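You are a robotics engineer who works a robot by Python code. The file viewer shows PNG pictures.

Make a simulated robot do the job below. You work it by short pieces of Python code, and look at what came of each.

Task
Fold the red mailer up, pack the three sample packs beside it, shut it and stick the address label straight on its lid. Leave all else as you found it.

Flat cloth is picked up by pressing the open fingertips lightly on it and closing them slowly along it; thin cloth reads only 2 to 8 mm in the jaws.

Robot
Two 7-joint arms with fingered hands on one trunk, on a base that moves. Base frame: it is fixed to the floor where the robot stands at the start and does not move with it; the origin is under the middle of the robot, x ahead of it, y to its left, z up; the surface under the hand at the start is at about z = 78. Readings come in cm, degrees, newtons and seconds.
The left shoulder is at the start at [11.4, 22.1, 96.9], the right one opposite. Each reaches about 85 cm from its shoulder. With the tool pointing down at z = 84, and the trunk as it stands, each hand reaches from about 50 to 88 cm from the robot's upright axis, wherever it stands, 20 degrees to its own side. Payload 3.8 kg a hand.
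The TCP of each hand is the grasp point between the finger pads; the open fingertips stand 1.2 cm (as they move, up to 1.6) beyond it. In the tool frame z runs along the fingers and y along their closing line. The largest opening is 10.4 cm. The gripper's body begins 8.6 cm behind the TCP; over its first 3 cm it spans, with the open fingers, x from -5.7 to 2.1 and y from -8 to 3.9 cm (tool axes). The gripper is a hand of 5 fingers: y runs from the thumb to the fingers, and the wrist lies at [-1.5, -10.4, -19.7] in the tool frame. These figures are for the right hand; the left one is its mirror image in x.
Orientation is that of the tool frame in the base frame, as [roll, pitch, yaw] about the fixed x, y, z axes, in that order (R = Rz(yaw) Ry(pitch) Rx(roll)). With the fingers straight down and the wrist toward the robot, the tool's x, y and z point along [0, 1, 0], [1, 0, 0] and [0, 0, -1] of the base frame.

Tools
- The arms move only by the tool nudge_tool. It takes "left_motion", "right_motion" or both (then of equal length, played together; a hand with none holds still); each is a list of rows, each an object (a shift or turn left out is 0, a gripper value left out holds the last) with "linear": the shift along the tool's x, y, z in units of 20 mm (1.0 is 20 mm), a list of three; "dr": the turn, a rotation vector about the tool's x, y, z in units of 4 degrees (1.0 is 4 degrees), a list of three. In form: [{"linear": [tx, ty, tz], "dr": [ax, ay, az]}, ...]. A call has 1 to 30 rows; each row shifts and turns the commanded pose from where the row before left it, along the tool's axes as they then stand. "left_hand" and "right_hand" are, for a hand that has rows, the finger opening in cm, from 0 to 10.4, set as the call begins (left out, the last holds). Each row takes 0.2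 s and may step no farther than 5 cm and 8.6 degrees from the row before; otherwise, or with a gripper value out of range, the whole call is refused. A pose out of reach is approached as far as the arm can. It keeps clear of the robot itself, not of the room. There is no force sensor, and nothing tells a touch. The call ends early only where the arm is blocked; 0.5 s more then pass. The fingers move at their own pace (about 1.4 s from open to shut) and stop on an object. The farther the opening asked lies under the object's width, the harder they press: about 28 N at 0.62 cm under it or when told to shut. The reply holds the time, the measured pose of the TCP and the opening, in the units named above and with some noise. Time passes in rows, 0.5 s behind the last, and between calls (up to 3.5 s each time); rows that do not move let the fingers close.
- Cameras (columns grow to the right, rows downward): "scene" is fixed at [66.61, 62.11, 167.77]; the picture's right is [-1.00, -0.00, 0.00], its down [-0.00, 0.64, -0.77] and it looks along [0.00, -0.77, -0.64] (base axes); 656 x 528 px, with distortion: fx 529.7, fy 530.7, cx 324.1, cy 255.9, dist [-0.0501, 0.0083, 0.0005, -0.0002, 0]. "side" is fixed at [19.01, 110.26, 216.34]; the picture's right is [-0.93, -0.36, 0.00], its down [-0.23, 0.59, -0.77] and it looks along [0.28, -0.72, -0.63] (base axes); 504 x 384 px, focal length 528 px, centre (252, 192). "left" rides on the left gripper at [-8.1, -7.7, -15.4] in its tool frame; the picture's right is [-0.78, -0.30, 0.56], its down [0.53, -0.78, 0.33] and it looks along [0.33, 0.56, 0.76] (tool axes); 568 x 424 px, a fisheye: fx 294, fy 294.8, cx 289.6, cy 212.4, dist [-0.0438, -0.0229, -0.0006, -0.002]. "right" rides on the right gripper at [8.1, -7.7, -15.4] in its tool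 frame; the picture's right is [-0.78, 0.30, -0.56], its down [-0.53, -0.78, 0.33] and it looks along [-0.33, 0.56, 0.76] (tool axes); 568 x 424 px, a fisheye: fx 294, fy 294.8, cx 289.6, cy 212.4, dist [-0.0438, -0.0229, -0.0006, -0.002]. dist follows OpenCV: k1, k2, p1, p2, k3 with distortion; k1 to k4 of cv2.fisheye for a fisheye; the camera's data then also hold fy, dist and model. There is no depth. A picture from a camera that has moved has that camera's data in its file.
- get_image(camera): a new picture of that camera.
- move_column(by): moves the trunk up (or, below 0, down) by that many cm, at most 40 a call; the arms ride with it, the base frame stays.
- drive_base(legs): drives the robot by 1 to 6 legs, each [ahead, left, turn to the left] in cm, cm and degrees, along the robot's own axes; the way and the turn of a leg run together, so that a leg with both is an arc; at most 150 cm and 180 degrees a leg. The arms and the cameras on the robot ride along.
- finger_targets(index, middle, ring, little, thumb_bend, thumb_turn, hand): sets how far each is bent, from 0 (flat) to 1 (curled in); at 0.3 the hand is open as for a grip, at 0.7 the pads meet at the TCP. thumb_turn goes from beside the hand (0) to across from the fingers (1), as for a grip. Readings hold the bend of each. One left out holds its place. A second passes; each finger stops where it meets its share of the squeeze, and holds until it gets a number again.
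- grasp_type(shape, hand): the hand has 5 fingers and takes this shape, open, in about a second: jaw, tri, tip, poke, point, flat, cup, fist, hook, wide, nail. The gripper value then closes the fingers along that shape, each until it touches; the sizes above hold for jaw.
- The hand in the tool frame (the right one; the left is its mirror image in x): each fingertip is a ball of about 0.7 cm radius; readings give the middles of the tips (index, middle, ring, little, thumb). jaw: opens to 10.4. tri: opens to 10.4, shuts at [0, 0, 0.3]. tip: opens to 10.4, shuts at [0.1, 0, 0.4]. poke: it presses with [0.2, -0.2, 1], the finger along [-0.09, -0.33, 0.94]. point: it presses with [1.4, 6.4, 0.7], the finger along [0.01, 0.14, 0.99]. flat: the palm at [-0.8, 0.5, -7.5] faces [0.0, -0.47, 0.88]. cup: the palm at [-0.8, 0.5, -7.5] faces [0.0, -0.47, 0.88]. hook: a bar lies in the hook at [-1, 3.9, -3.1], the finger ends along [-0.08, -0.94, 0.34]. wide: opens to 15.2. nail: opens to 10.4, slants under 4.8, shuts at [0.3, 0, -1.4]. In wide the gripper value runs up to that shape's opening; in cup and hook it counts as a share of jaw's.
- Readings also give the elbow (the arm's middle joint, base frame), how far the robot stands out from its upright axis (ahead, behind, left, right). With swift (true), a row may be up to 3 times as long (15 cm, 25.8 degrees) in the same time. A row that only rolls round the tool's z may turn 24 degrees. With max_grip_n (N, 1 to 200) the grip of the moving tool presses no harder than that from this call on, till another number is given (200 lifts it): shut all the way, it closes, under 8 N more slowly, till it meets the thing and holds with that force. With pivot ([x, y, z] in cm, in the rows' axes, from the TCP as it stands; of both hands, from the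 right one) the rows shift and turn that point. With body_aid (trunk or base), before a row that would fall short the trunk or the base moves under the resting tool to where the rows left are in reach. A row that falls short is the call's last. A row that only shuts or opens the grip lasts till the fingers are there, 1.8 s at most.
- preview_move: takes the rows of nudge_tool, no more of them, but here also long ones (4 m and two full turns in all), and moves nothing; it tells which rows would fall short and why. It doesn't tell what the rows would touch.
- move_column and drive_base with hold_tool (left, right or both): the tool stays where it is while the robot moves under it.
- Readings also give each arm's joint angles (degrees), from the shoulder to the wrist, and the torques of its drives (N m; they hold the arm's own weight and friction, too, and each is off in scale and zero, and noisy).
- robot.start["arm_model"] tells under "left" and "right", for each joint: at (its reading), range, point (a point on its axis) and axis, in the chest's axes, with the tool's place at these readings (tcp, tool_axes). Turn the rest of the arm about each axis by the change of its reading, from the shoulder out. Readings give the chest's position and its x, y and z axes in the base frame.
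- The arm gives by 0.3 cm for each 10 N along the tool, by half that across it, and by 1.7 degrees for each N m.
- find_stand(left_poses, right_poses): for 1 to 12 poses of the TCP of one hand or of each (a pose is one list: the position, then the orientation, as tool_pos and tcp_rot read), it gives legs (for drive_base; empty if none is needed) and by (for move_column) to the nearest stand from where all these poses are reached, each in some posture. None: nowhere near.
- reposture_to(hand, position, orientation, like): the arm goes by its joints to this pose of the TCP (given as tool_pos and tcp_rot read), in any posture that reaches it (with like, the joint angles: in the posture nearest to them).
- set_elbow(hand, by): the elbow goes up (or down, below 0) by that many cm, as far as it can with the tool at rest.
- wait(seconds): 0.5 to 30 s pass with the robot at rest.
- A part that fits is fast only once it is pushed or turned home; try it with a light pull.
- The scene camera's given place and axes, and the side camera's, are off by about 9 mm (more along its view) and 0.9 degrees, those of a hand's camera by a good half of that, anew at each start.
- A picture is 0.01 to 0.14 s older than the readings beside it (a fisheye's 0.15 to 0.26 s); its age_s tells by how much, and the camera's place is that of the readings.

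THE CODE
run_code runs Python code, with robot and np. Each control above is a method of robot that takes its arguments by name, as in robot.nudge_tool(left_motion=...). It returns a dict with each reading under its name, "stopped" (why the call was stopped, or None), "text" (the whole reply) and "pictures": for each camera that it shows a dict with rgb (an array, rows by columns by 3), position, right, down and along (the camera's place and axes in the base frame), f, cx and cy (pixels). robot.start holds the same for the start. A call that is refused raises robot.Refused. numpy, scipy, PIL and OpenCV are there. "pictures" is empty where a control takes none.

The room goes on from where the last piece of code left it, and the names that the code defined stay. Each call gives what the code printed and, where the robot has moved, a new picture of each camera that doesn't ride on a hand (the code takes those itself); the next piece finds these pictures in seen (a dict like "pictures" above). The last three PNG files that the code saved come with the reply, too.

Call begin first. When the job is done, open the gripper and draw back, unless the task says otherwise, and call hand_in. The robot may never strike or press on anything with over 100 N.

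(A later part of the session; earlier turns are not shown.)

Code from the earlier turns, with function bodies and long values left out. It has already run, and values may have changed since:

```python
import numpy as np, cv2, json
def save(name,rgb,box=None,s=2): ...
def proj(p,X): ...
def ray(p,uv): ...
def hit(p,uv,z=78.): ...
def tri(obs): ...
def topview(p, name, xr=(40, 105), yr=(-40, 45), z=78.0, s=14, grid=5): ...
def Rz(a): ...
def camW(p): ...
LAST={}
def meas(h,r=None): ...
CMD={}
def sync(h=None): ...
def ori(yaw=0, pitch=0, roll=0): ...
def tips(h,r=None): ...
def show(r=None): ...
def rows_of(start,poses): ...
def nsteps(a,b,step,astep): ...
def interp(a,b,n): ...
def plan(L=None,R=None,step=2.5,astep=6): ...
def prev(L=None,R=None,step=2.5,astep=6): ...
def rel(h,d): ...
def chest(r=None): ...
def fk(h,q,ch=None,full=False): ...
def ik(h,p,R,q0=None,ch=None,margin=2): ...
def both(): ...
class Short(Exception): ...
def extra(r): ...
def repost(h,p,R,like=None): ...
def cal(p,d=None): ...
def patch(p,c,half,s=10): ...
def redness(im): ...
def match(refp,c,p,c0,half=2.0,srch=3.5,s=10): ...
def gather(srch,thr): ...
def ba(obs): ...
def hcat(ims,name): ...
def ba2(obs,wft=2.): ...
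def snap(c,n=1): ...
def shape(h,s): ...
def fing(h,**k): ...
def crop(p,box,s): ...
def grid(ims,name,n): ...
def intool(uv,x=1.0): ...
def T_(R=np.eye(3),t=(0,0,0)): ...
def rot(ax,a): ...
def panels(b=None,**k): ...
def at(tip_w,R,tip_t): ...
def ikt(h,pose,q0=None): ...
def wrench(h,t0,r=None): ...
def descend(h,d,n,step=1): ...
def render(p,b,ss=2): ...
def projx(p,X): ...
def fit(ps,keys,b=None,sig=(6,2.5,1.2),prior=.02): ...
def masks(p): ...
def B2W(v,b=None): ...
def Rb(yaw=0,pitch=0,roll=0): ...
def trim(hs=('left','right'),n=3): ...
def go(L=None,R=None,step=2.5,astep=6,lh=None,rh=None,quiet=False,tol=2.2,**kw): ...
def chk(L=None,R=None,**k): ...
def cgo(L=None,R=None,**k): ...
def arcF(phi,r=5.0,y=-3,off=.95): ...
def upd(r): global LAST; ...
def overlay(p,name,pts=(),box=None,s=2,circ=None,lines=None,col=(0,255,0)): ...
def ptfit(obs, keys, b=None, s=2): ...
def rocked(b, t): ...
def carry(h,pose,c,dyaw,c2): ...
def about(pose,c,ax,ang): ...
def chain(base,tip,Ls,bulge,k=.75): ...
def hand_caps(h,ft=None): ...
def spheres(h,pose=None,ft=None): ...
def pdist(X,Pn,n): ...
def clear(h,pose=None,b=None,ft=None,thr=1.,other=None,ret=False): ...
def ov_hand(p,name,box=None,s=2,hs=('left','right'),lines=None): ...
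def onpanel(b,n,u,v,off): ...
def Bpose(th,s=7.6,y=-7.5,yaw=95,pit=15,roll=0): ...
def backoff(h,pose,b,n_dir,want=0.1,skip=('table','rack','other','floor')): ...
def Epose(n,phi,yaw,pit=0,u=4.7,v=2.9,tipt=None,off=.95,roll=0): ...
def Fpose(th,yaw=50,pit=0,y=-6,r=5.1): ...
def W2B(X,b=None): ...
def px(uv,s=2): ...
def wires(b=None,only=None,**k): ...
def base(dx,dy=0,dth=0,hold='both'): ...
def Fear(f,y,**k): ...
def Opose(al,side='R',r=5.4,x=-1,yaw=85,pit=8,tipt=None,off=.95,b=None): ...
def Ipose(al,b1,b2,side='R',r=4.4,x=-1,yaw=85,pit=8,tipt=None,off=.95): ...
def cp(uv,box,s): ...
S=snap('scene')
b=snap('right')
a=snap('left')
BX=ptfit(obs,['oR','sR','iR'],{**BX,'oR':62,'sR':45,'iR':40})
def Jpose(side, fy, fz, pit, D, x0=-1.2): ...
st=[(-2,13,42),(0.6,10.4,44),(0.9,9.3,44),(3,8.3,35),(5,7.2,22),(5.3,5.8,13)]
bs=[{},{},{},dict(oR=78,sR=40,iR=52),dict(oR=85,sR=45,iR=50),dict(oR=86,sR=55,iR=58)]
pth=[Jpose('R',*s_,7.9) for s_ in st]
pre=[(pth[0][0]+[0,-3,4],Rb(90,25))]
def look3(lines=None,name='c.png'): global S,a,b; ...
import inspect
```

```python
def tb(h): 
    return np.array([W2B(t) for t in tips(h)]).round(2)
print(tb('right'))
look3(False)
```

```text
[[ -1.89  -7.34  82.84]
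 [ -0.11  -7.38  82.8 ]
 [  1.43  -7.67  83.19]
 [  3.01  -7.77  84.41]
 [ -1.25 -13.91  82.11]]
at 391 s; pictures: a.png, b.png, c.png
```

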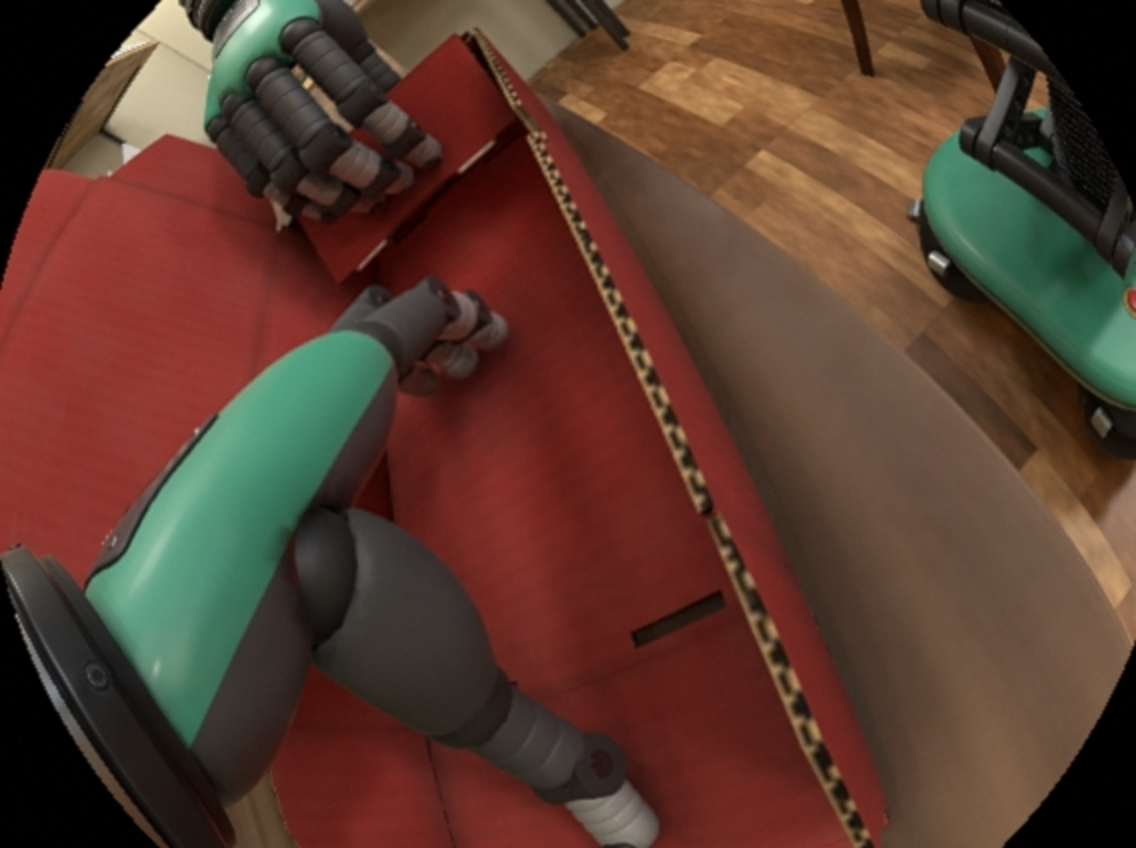

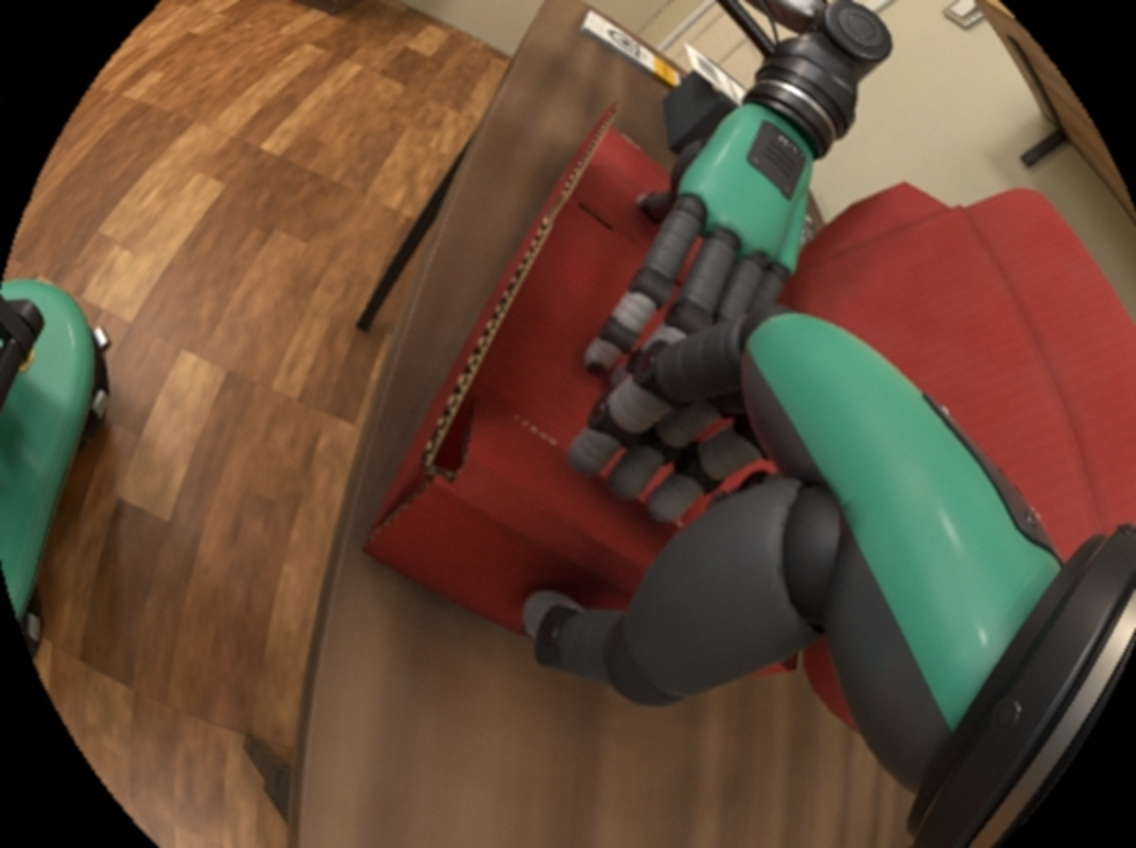

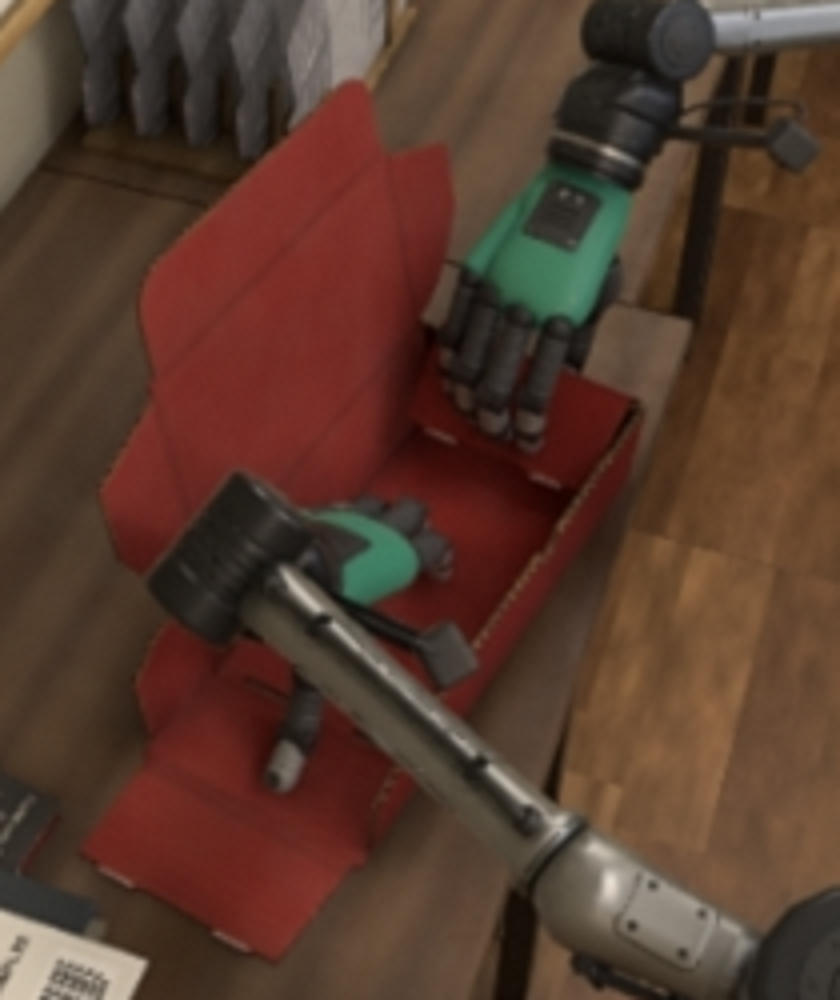

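```python
go(R=Jpose('R',4.3,3.6,-1,5.4),step=.5,astep=3,quiet=True)
go(R=CMD['right'],rh=3.6,quiet=True)
robot.wait(seconds=.6)
show()
print(tb('right'))
look3(False)
```

```text
left [61.91 12.42 77.46]  err [-0.01 -0.16  1.21] ang 1.4 gap 15.2 q [102.9, 31.1, -73.0, 58.9, 113.6, -84.9, -73.4]
right [57.19 -6.54 82.13]  err [-0.12 -0.16 -0.05] ang 0.5 gap 4.13 q [110.6, 39.4, -80.1, 87.0, 107.5, -68.2, -33.4]
[[ -1.87  -8.23  81.74]
 [ -0.15  -8.16  81.6 ]
 [  1.35  -8.56  82.15]
 [  2.88  -8.41  83.3 ]
 [ -1.3  -13.8   81.82]]
at 393 s; pictures: scene, side, a.png, b.png, c.png
```

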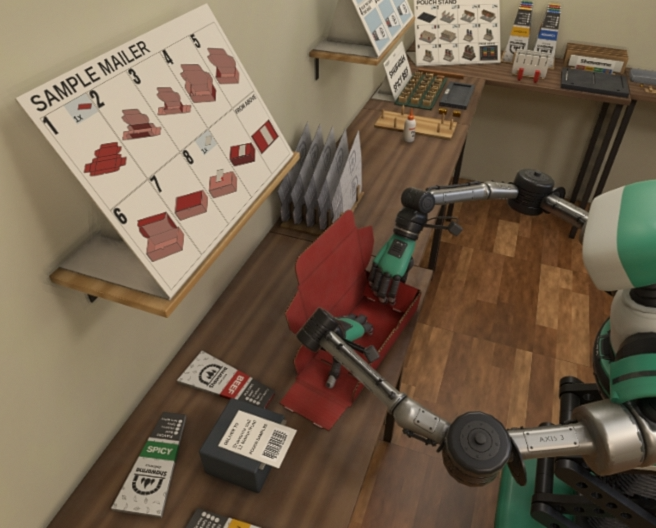

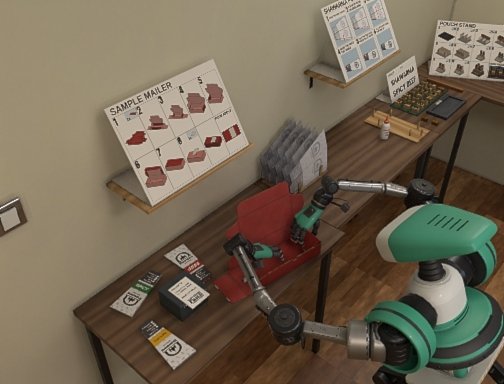

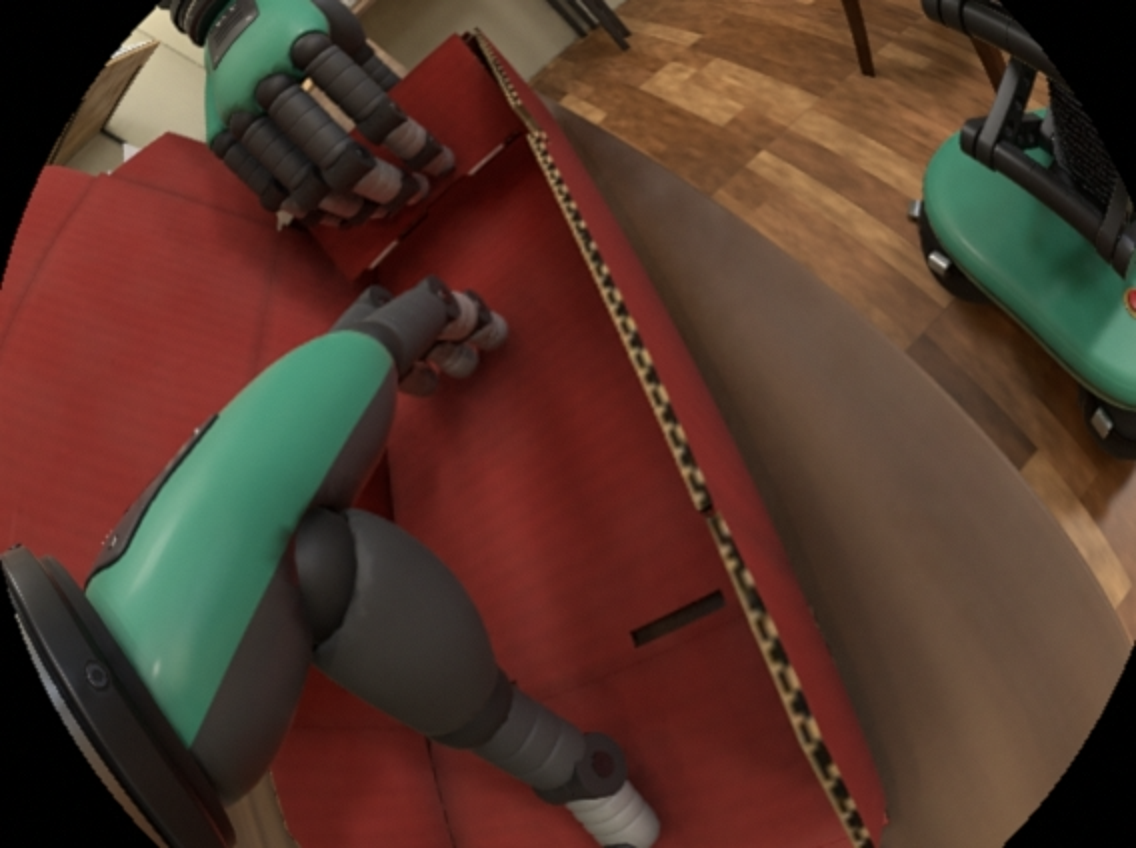

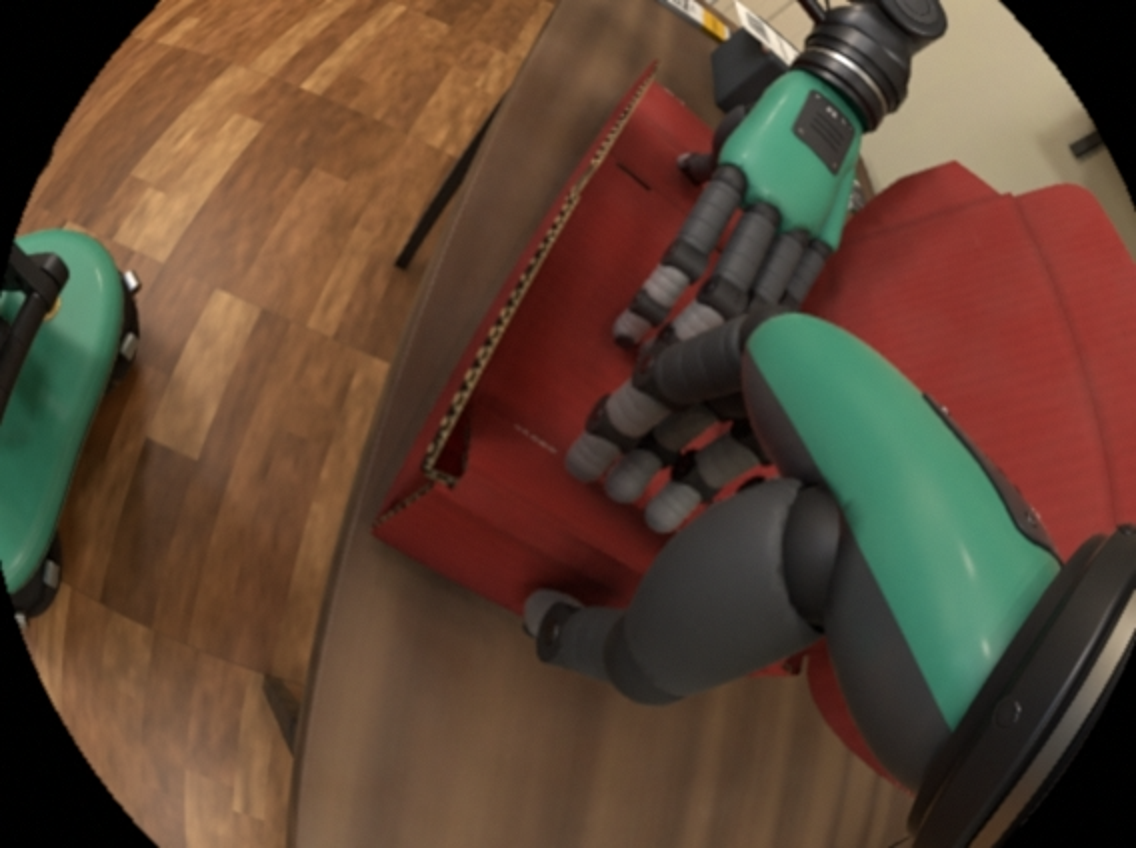

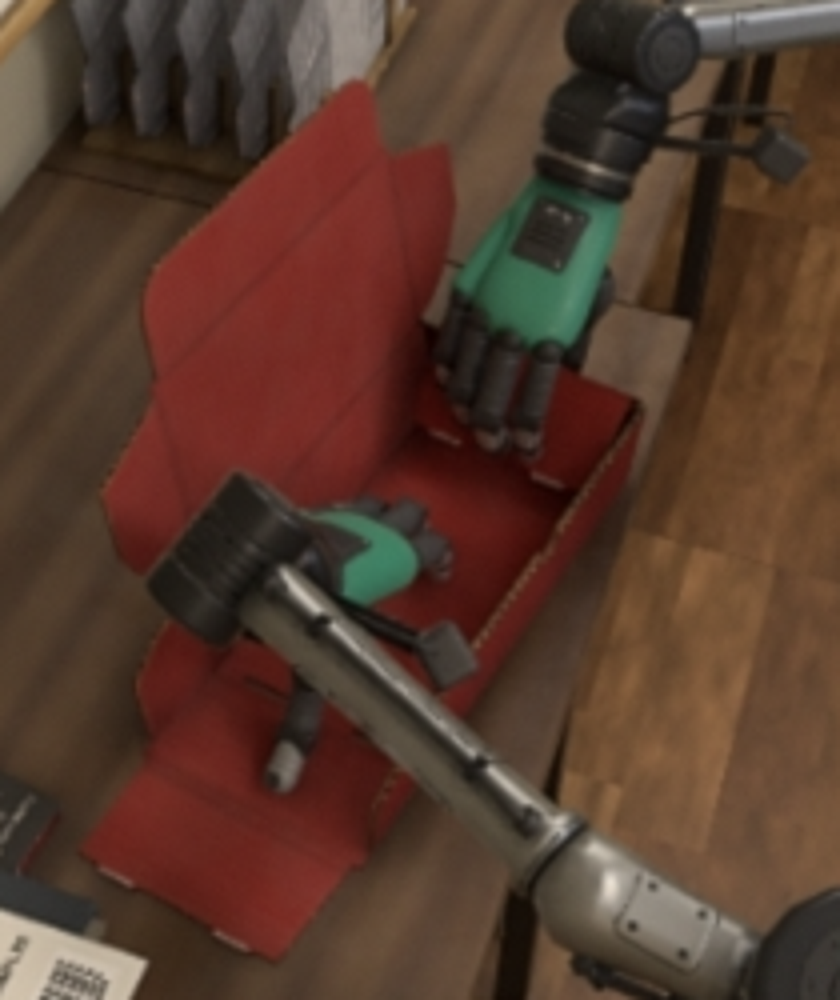

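```python
go(R=Jpose('R',3.3,2.8,-7,4.4),step=.5,astep=3,quiet=True)
print(tb('right'))
go(R=CMD['right'],rh=2.4,quiet=True)
robot.wait(seconds=.6)
show()
print(tb('right'))
look3(False)
```

```text
[[ -1.72  -8.46  81.53]
 [ -0.01  -8.42  81.51]
 [  1.65  -8.74  81.88]
 [  3.14  -8.39  83.02]
 [ -1.08 -13.66  82.08]]
left [61.92 12.48 77.45]  err [ 0.  -0.1  1.2] ang 1.3 gap 15.2 q [103.0, 31.0, -73.1, 58.9, 113.5, -84.8, -73.2]
right [57.4  -6.62 82.09]  err [0.18 0.19 0.49] ang 1.3 gap 3.8 q [112.5, 37.0, -81.7, 85.4, 105.4, -71.7, -31.7]
[[ -1.73  -8.48  81.52]
 [  0.08  -8.37  81.5 ]
 [  1.64  -8.75  81.87]
 [  3.13  -8.39  83.01]
 [ -1.08 -13.67  82.07]]
at 395 s; pictures: scene, side, a.png, b.png, c.png
```

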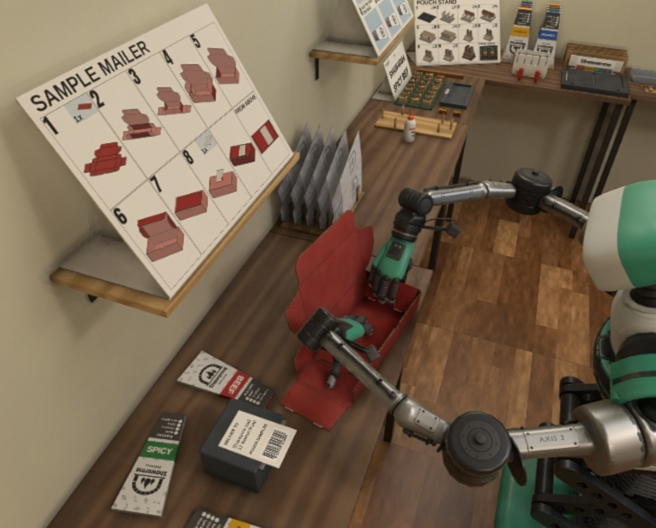

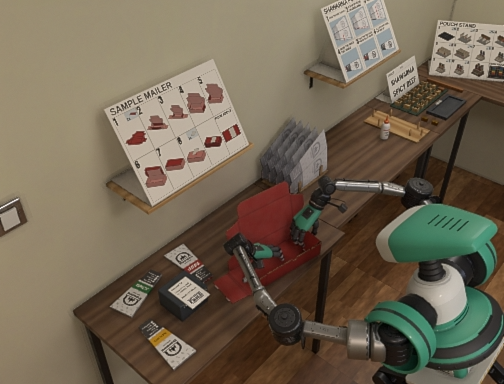

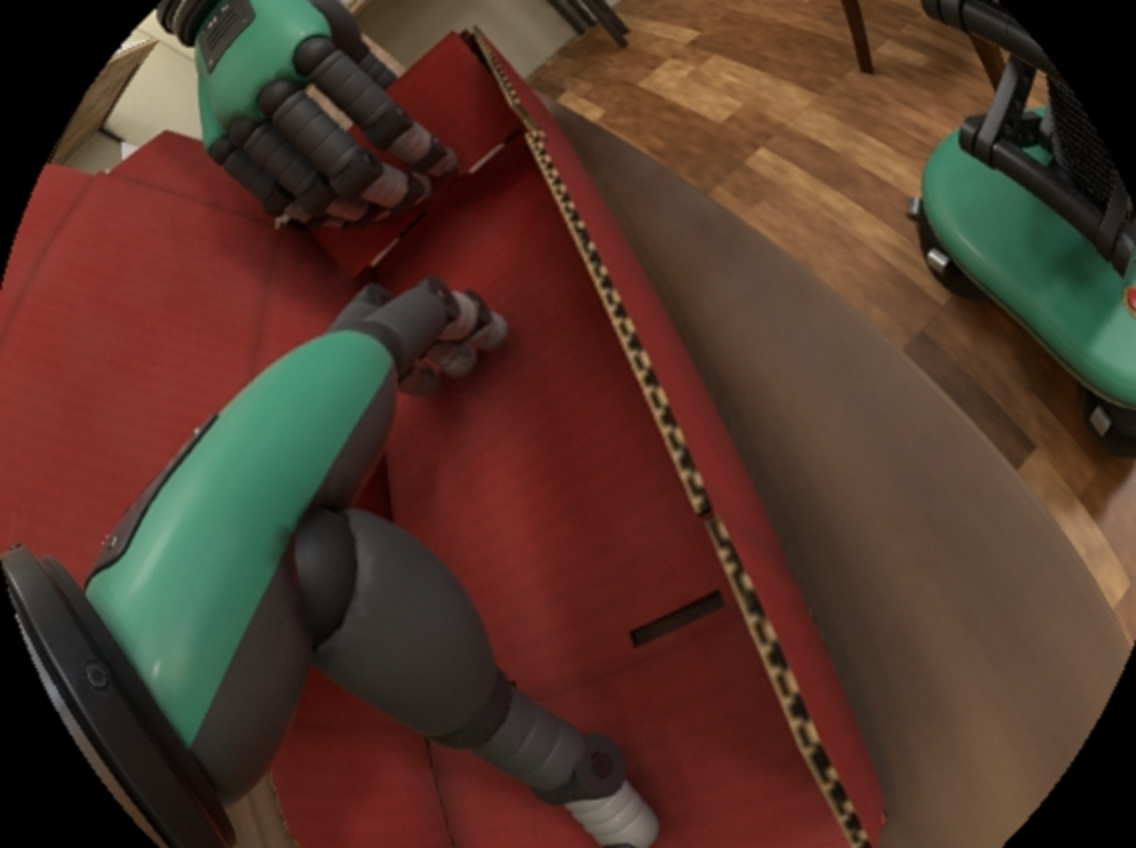

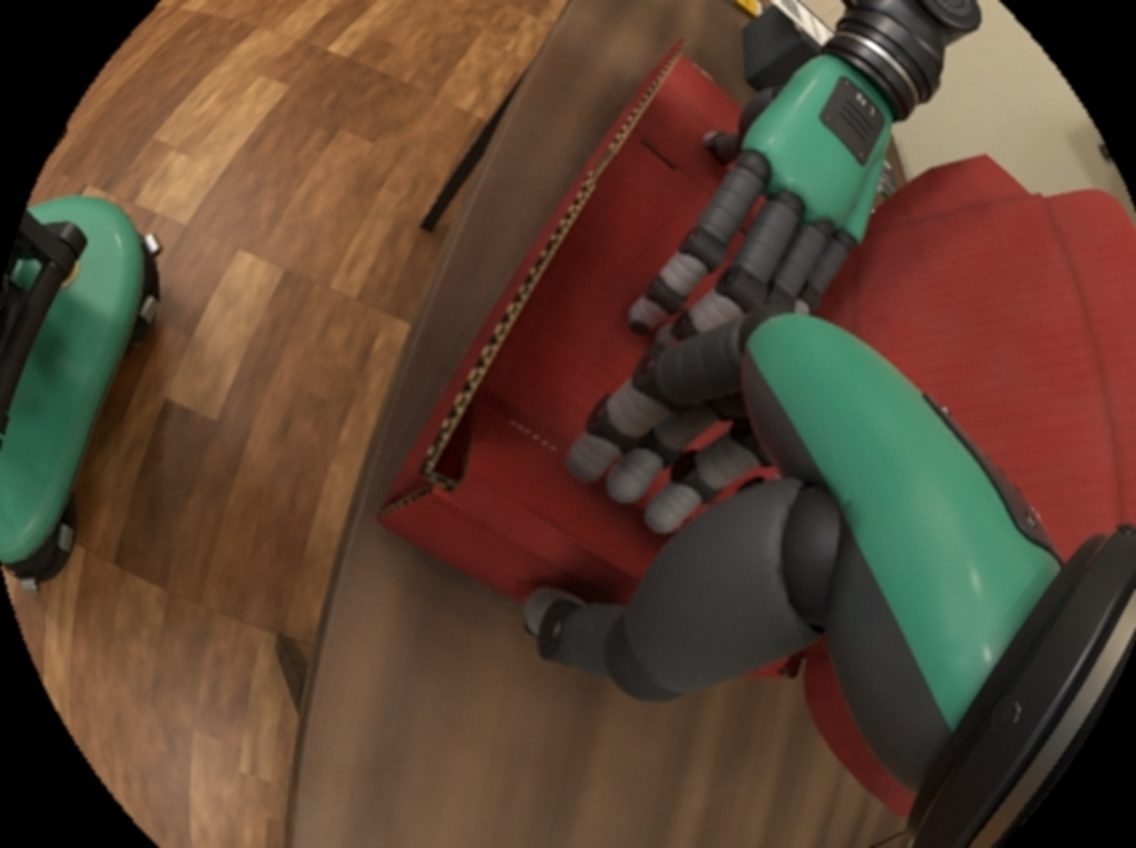

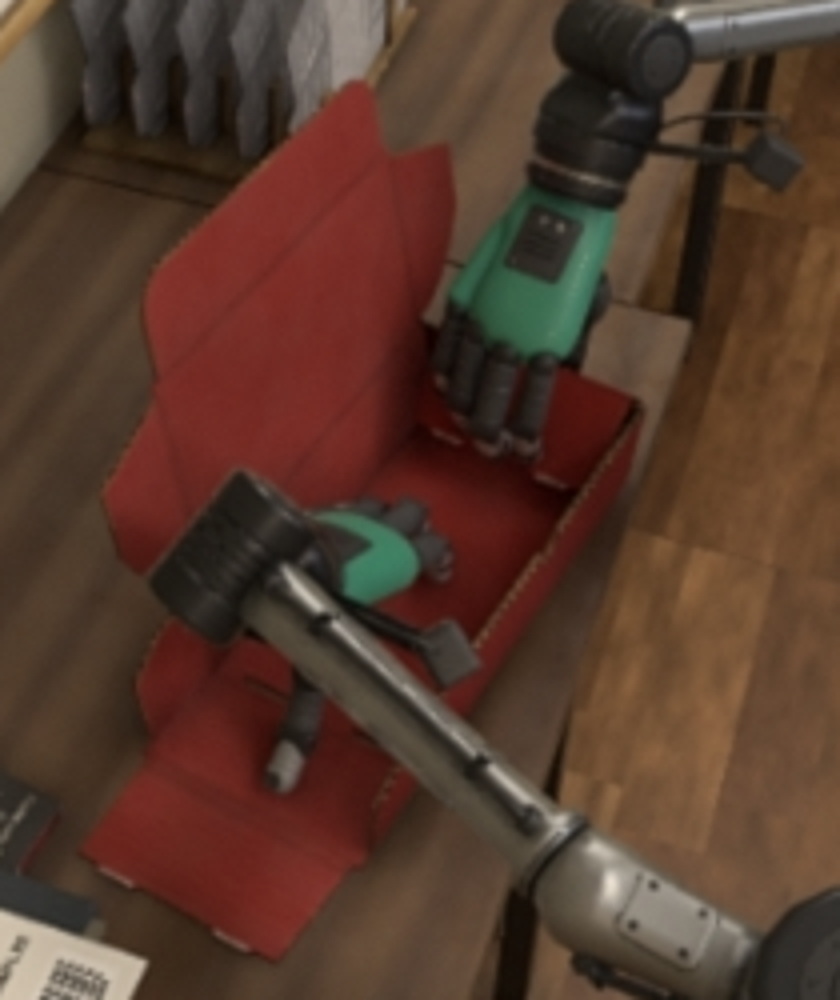

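```python
save('a.png',a['rgb'],(120,0,290,160),6)
save('b.png',b['rgb'],(180,170,420,360),5)
print(LAST['text'])
```

```text
time: 394.6
left_tool_pos: [62.37, -10.0, 77.45]
left_tcp_rot: [178.9, -0.7, -30.1]
left_finger_gap: 15.2
left_shape: wide
left_bend: [0.14, 0.16, 0.13, 0.0, 0.0, 1.0]
left_fingertips: [[-0.65, 8.23, -1.42], [1.08, 8.25, -1.39], [2.84, 8.27, -1.65], [4.61, 7.66, -3.84], [-0.04, -8.4, -1.56]]
left_joint angles: [103.0, 31.0, -73.1, 58.9, 113.5, -84.8, -73.2]
left_joint torques: [8.14, -0.07, 0.23, 0.44, -1.42, -0.68, -0.15]
left_elbow: [44.59, 20.51, 93.72]
right_tool_pos: [51.45, -26.3, 82.09]
right_tcp_rot: [-174.1, 0.7, 148.2]
right_finger_gap: 3.8
right_shape: jaw
right_bend: [0.55, 0.54, 0.57, 0.57, 0.58, 1.0]
right_fingertips: [[0.66, 2.78, 0.28], [-1.15, 2.88, 0.31], [-2.72, 2.46, 0.0], [-4.22, 2.69, -1.15], [0.03, -2.45, 0.27]]
right_joint angles: [112.5, 37.0, -81.7, 85.4, 105.4, -71.7, -31.7]
right_joint torques: [9.36, -0.07, 2.88, 0.73, -0.45, -0.66, -0.09]
right_elbow: [18.01, -46.72, 97.48]
right joints allow a turn about the tool's z of: [200.0, -70.0]
trunk travel left (down, up): [-7.4, 38.2]
robot x, y, heading: [-2.8, 1.09, -20.6]
stands out: [73.3, 35.7, 42.0, 44.5]
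chest position: [4.05, -1.52, 98.32]
chest axes: [[0.871, -0.3262, -0.3674], [0.3507, 0.9365, 0.0], [0.344, -0.1289, 0.9301]]
at 395 s; pictures: a.png, b.png
```

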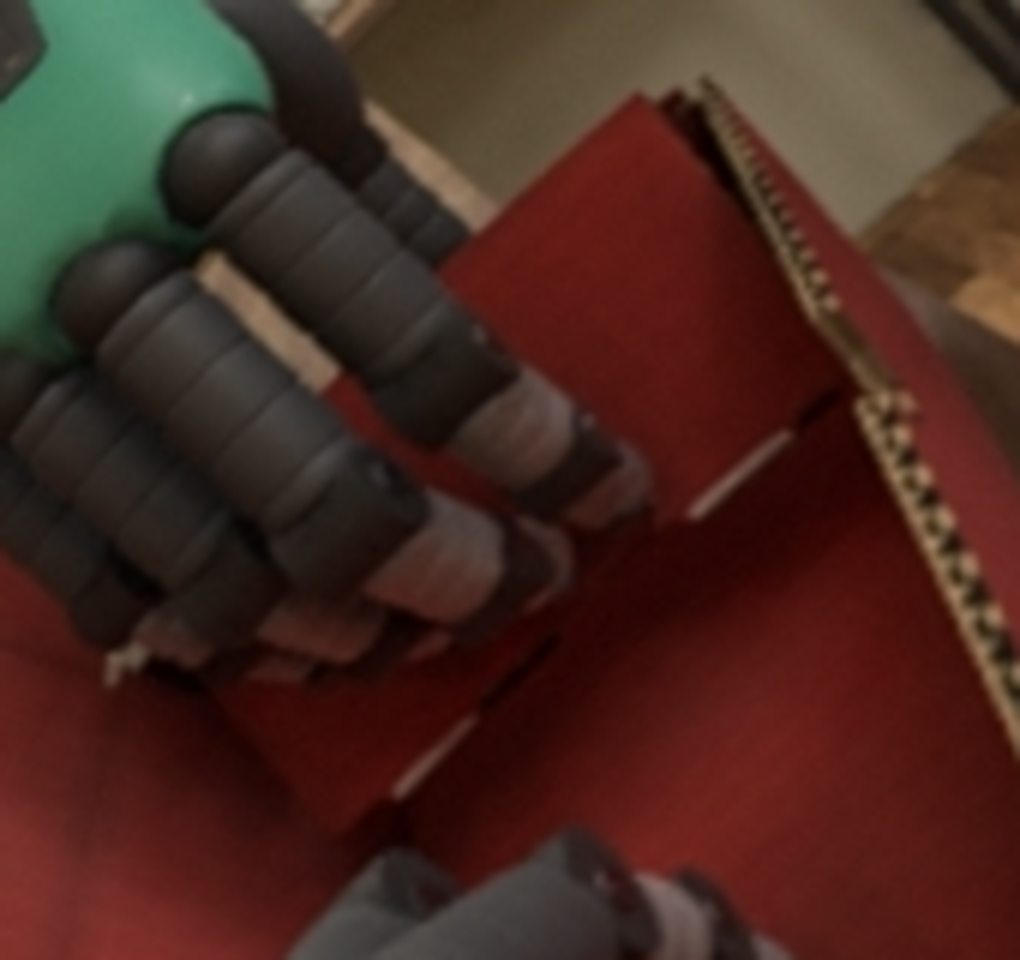

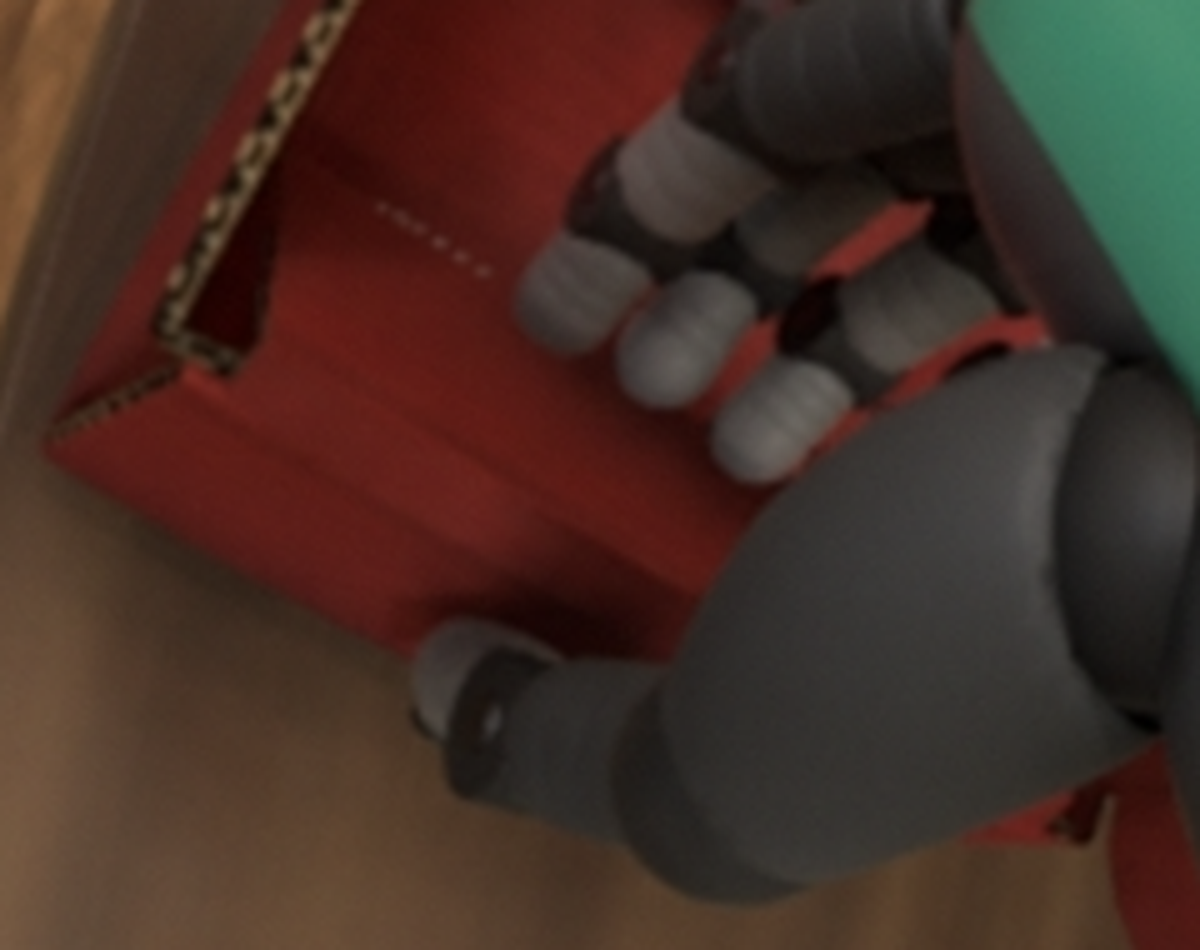

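```python
def ca(u,v): return ((u/6+120)*2,(v/6+0)*2)
def cb(u,v): return ((u/5+180)*2,(v/5+170)*2)
b0={**BX,'oR':88,'sR':70,'iR':70,'B':80}
Pn=panels(b0); print(np.array([W2B(p) for p in Pn['iR']]).round(2)); print(np.array([W2B(p) for p in Pn['oR']]).round(2))
obs=[(a,ca(340,835),'iR',('v',2)),(a,ca(640,95),'iR',('v',0)),(a,ca(600,590),'iR',1),(b,cb(275,290),'iR',0),(b,cb(240,375),'iR',('v',0)),(b,cb(45,450),'oR',('v',0)),(b,cb(185,375),'oR',('v',1))]
b1=ptfit(obs,['oR','sR','iR','x','y'],b0)
overlay(a,'a.png',[],(120,0,290,160),6,lines=wires(b1,['oR','sR','iR','eFR','eBR','F','B']))
overlay(b,'b.png',[],(180,170,420,360),5,lines=wires(b1,['oR','sR','iR','eFR','eBR','F','B']))
```

```text
[[ -6.2  -12.04  84.84]
 [ -5.9   -7.89  80.24]
 [  5.9   -7.89  80.24]
 [  6.2  -12.04  84.84]
 [ -6.2  -12.04  84.84]]
[[ -6.55 -12.6   78.13]
 [ -6.55 -12.82  84.53]
 [  6.55 -12.82  84.53]
 [  6.55 -12.6   78.13]
 [ -6.55 -12.6   78.13]]
{'oR': 89.41, 'sR': 20.38, 'iR': 122.95, 'x': 60.74, 'y': 3.91} [-0.8 -1.3 -0.6 -4.2 -2.7  2.1  4.2 -2.  -0.9 -0.5  0.   2. ]
at 395 s; pictures: a.png, b.png
```

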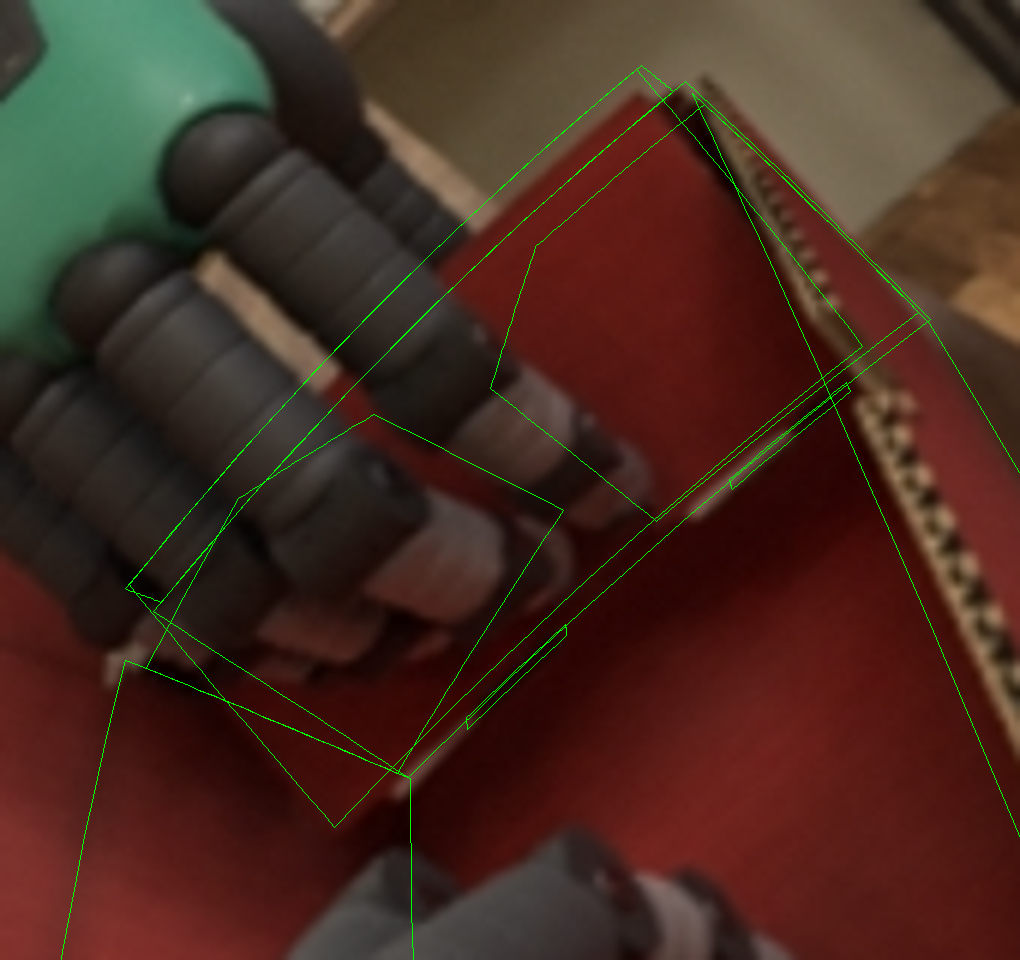

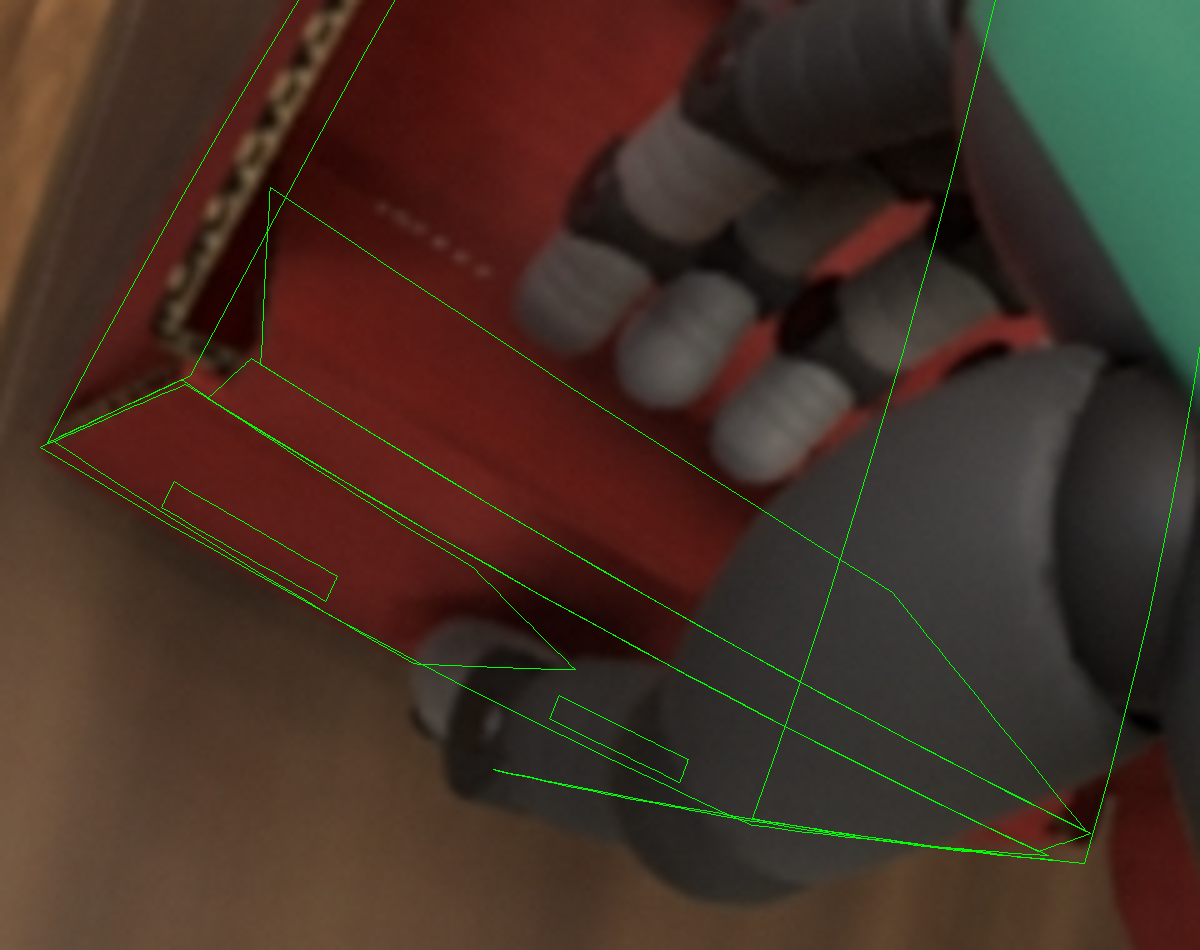

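```python
go(R=CMD['right'],rh=6.5,quiet=True)
robot.wait(seconds=.5)
go(R=Jpose('R',5.3,7.0,10,7.9),step=.8,astep=4,quiet=True)
go(R=Jpose('R',5.0,10.0,10,7.9),step=1.5,astep=4,quiet=True)
show(); print(tb('right'))
look3(False)
save('c.png',a['rgb'],(120,0,290,160),6)
```

```text
left [62.07 12.51 77.51]  err [ 0.15 -0.07  1.26] ang 1.5 gap 15.12 q [103.0, 31.2, -72.9, 59.0, 113.7, -84.9, -73.3]
right [57.08 -6.9  87.73]  err [-0.12  0.04 -0.11] ang 0.2 gap 6.48 q [109.6, 44.6, -73.4, 89.0, 115.2, -66.0, -36.6]
[[ -1.94  -7.52  88.04]
 [ -0.3   -7.51  88.04]
 [  1.39  -7.57  88.37]
 [  3.04  -7.71  89.65]
 [ -1.28 -15.47  86.8 ]]
at 400 s; pictures: scene, side, a.png, b.png, c.png
```

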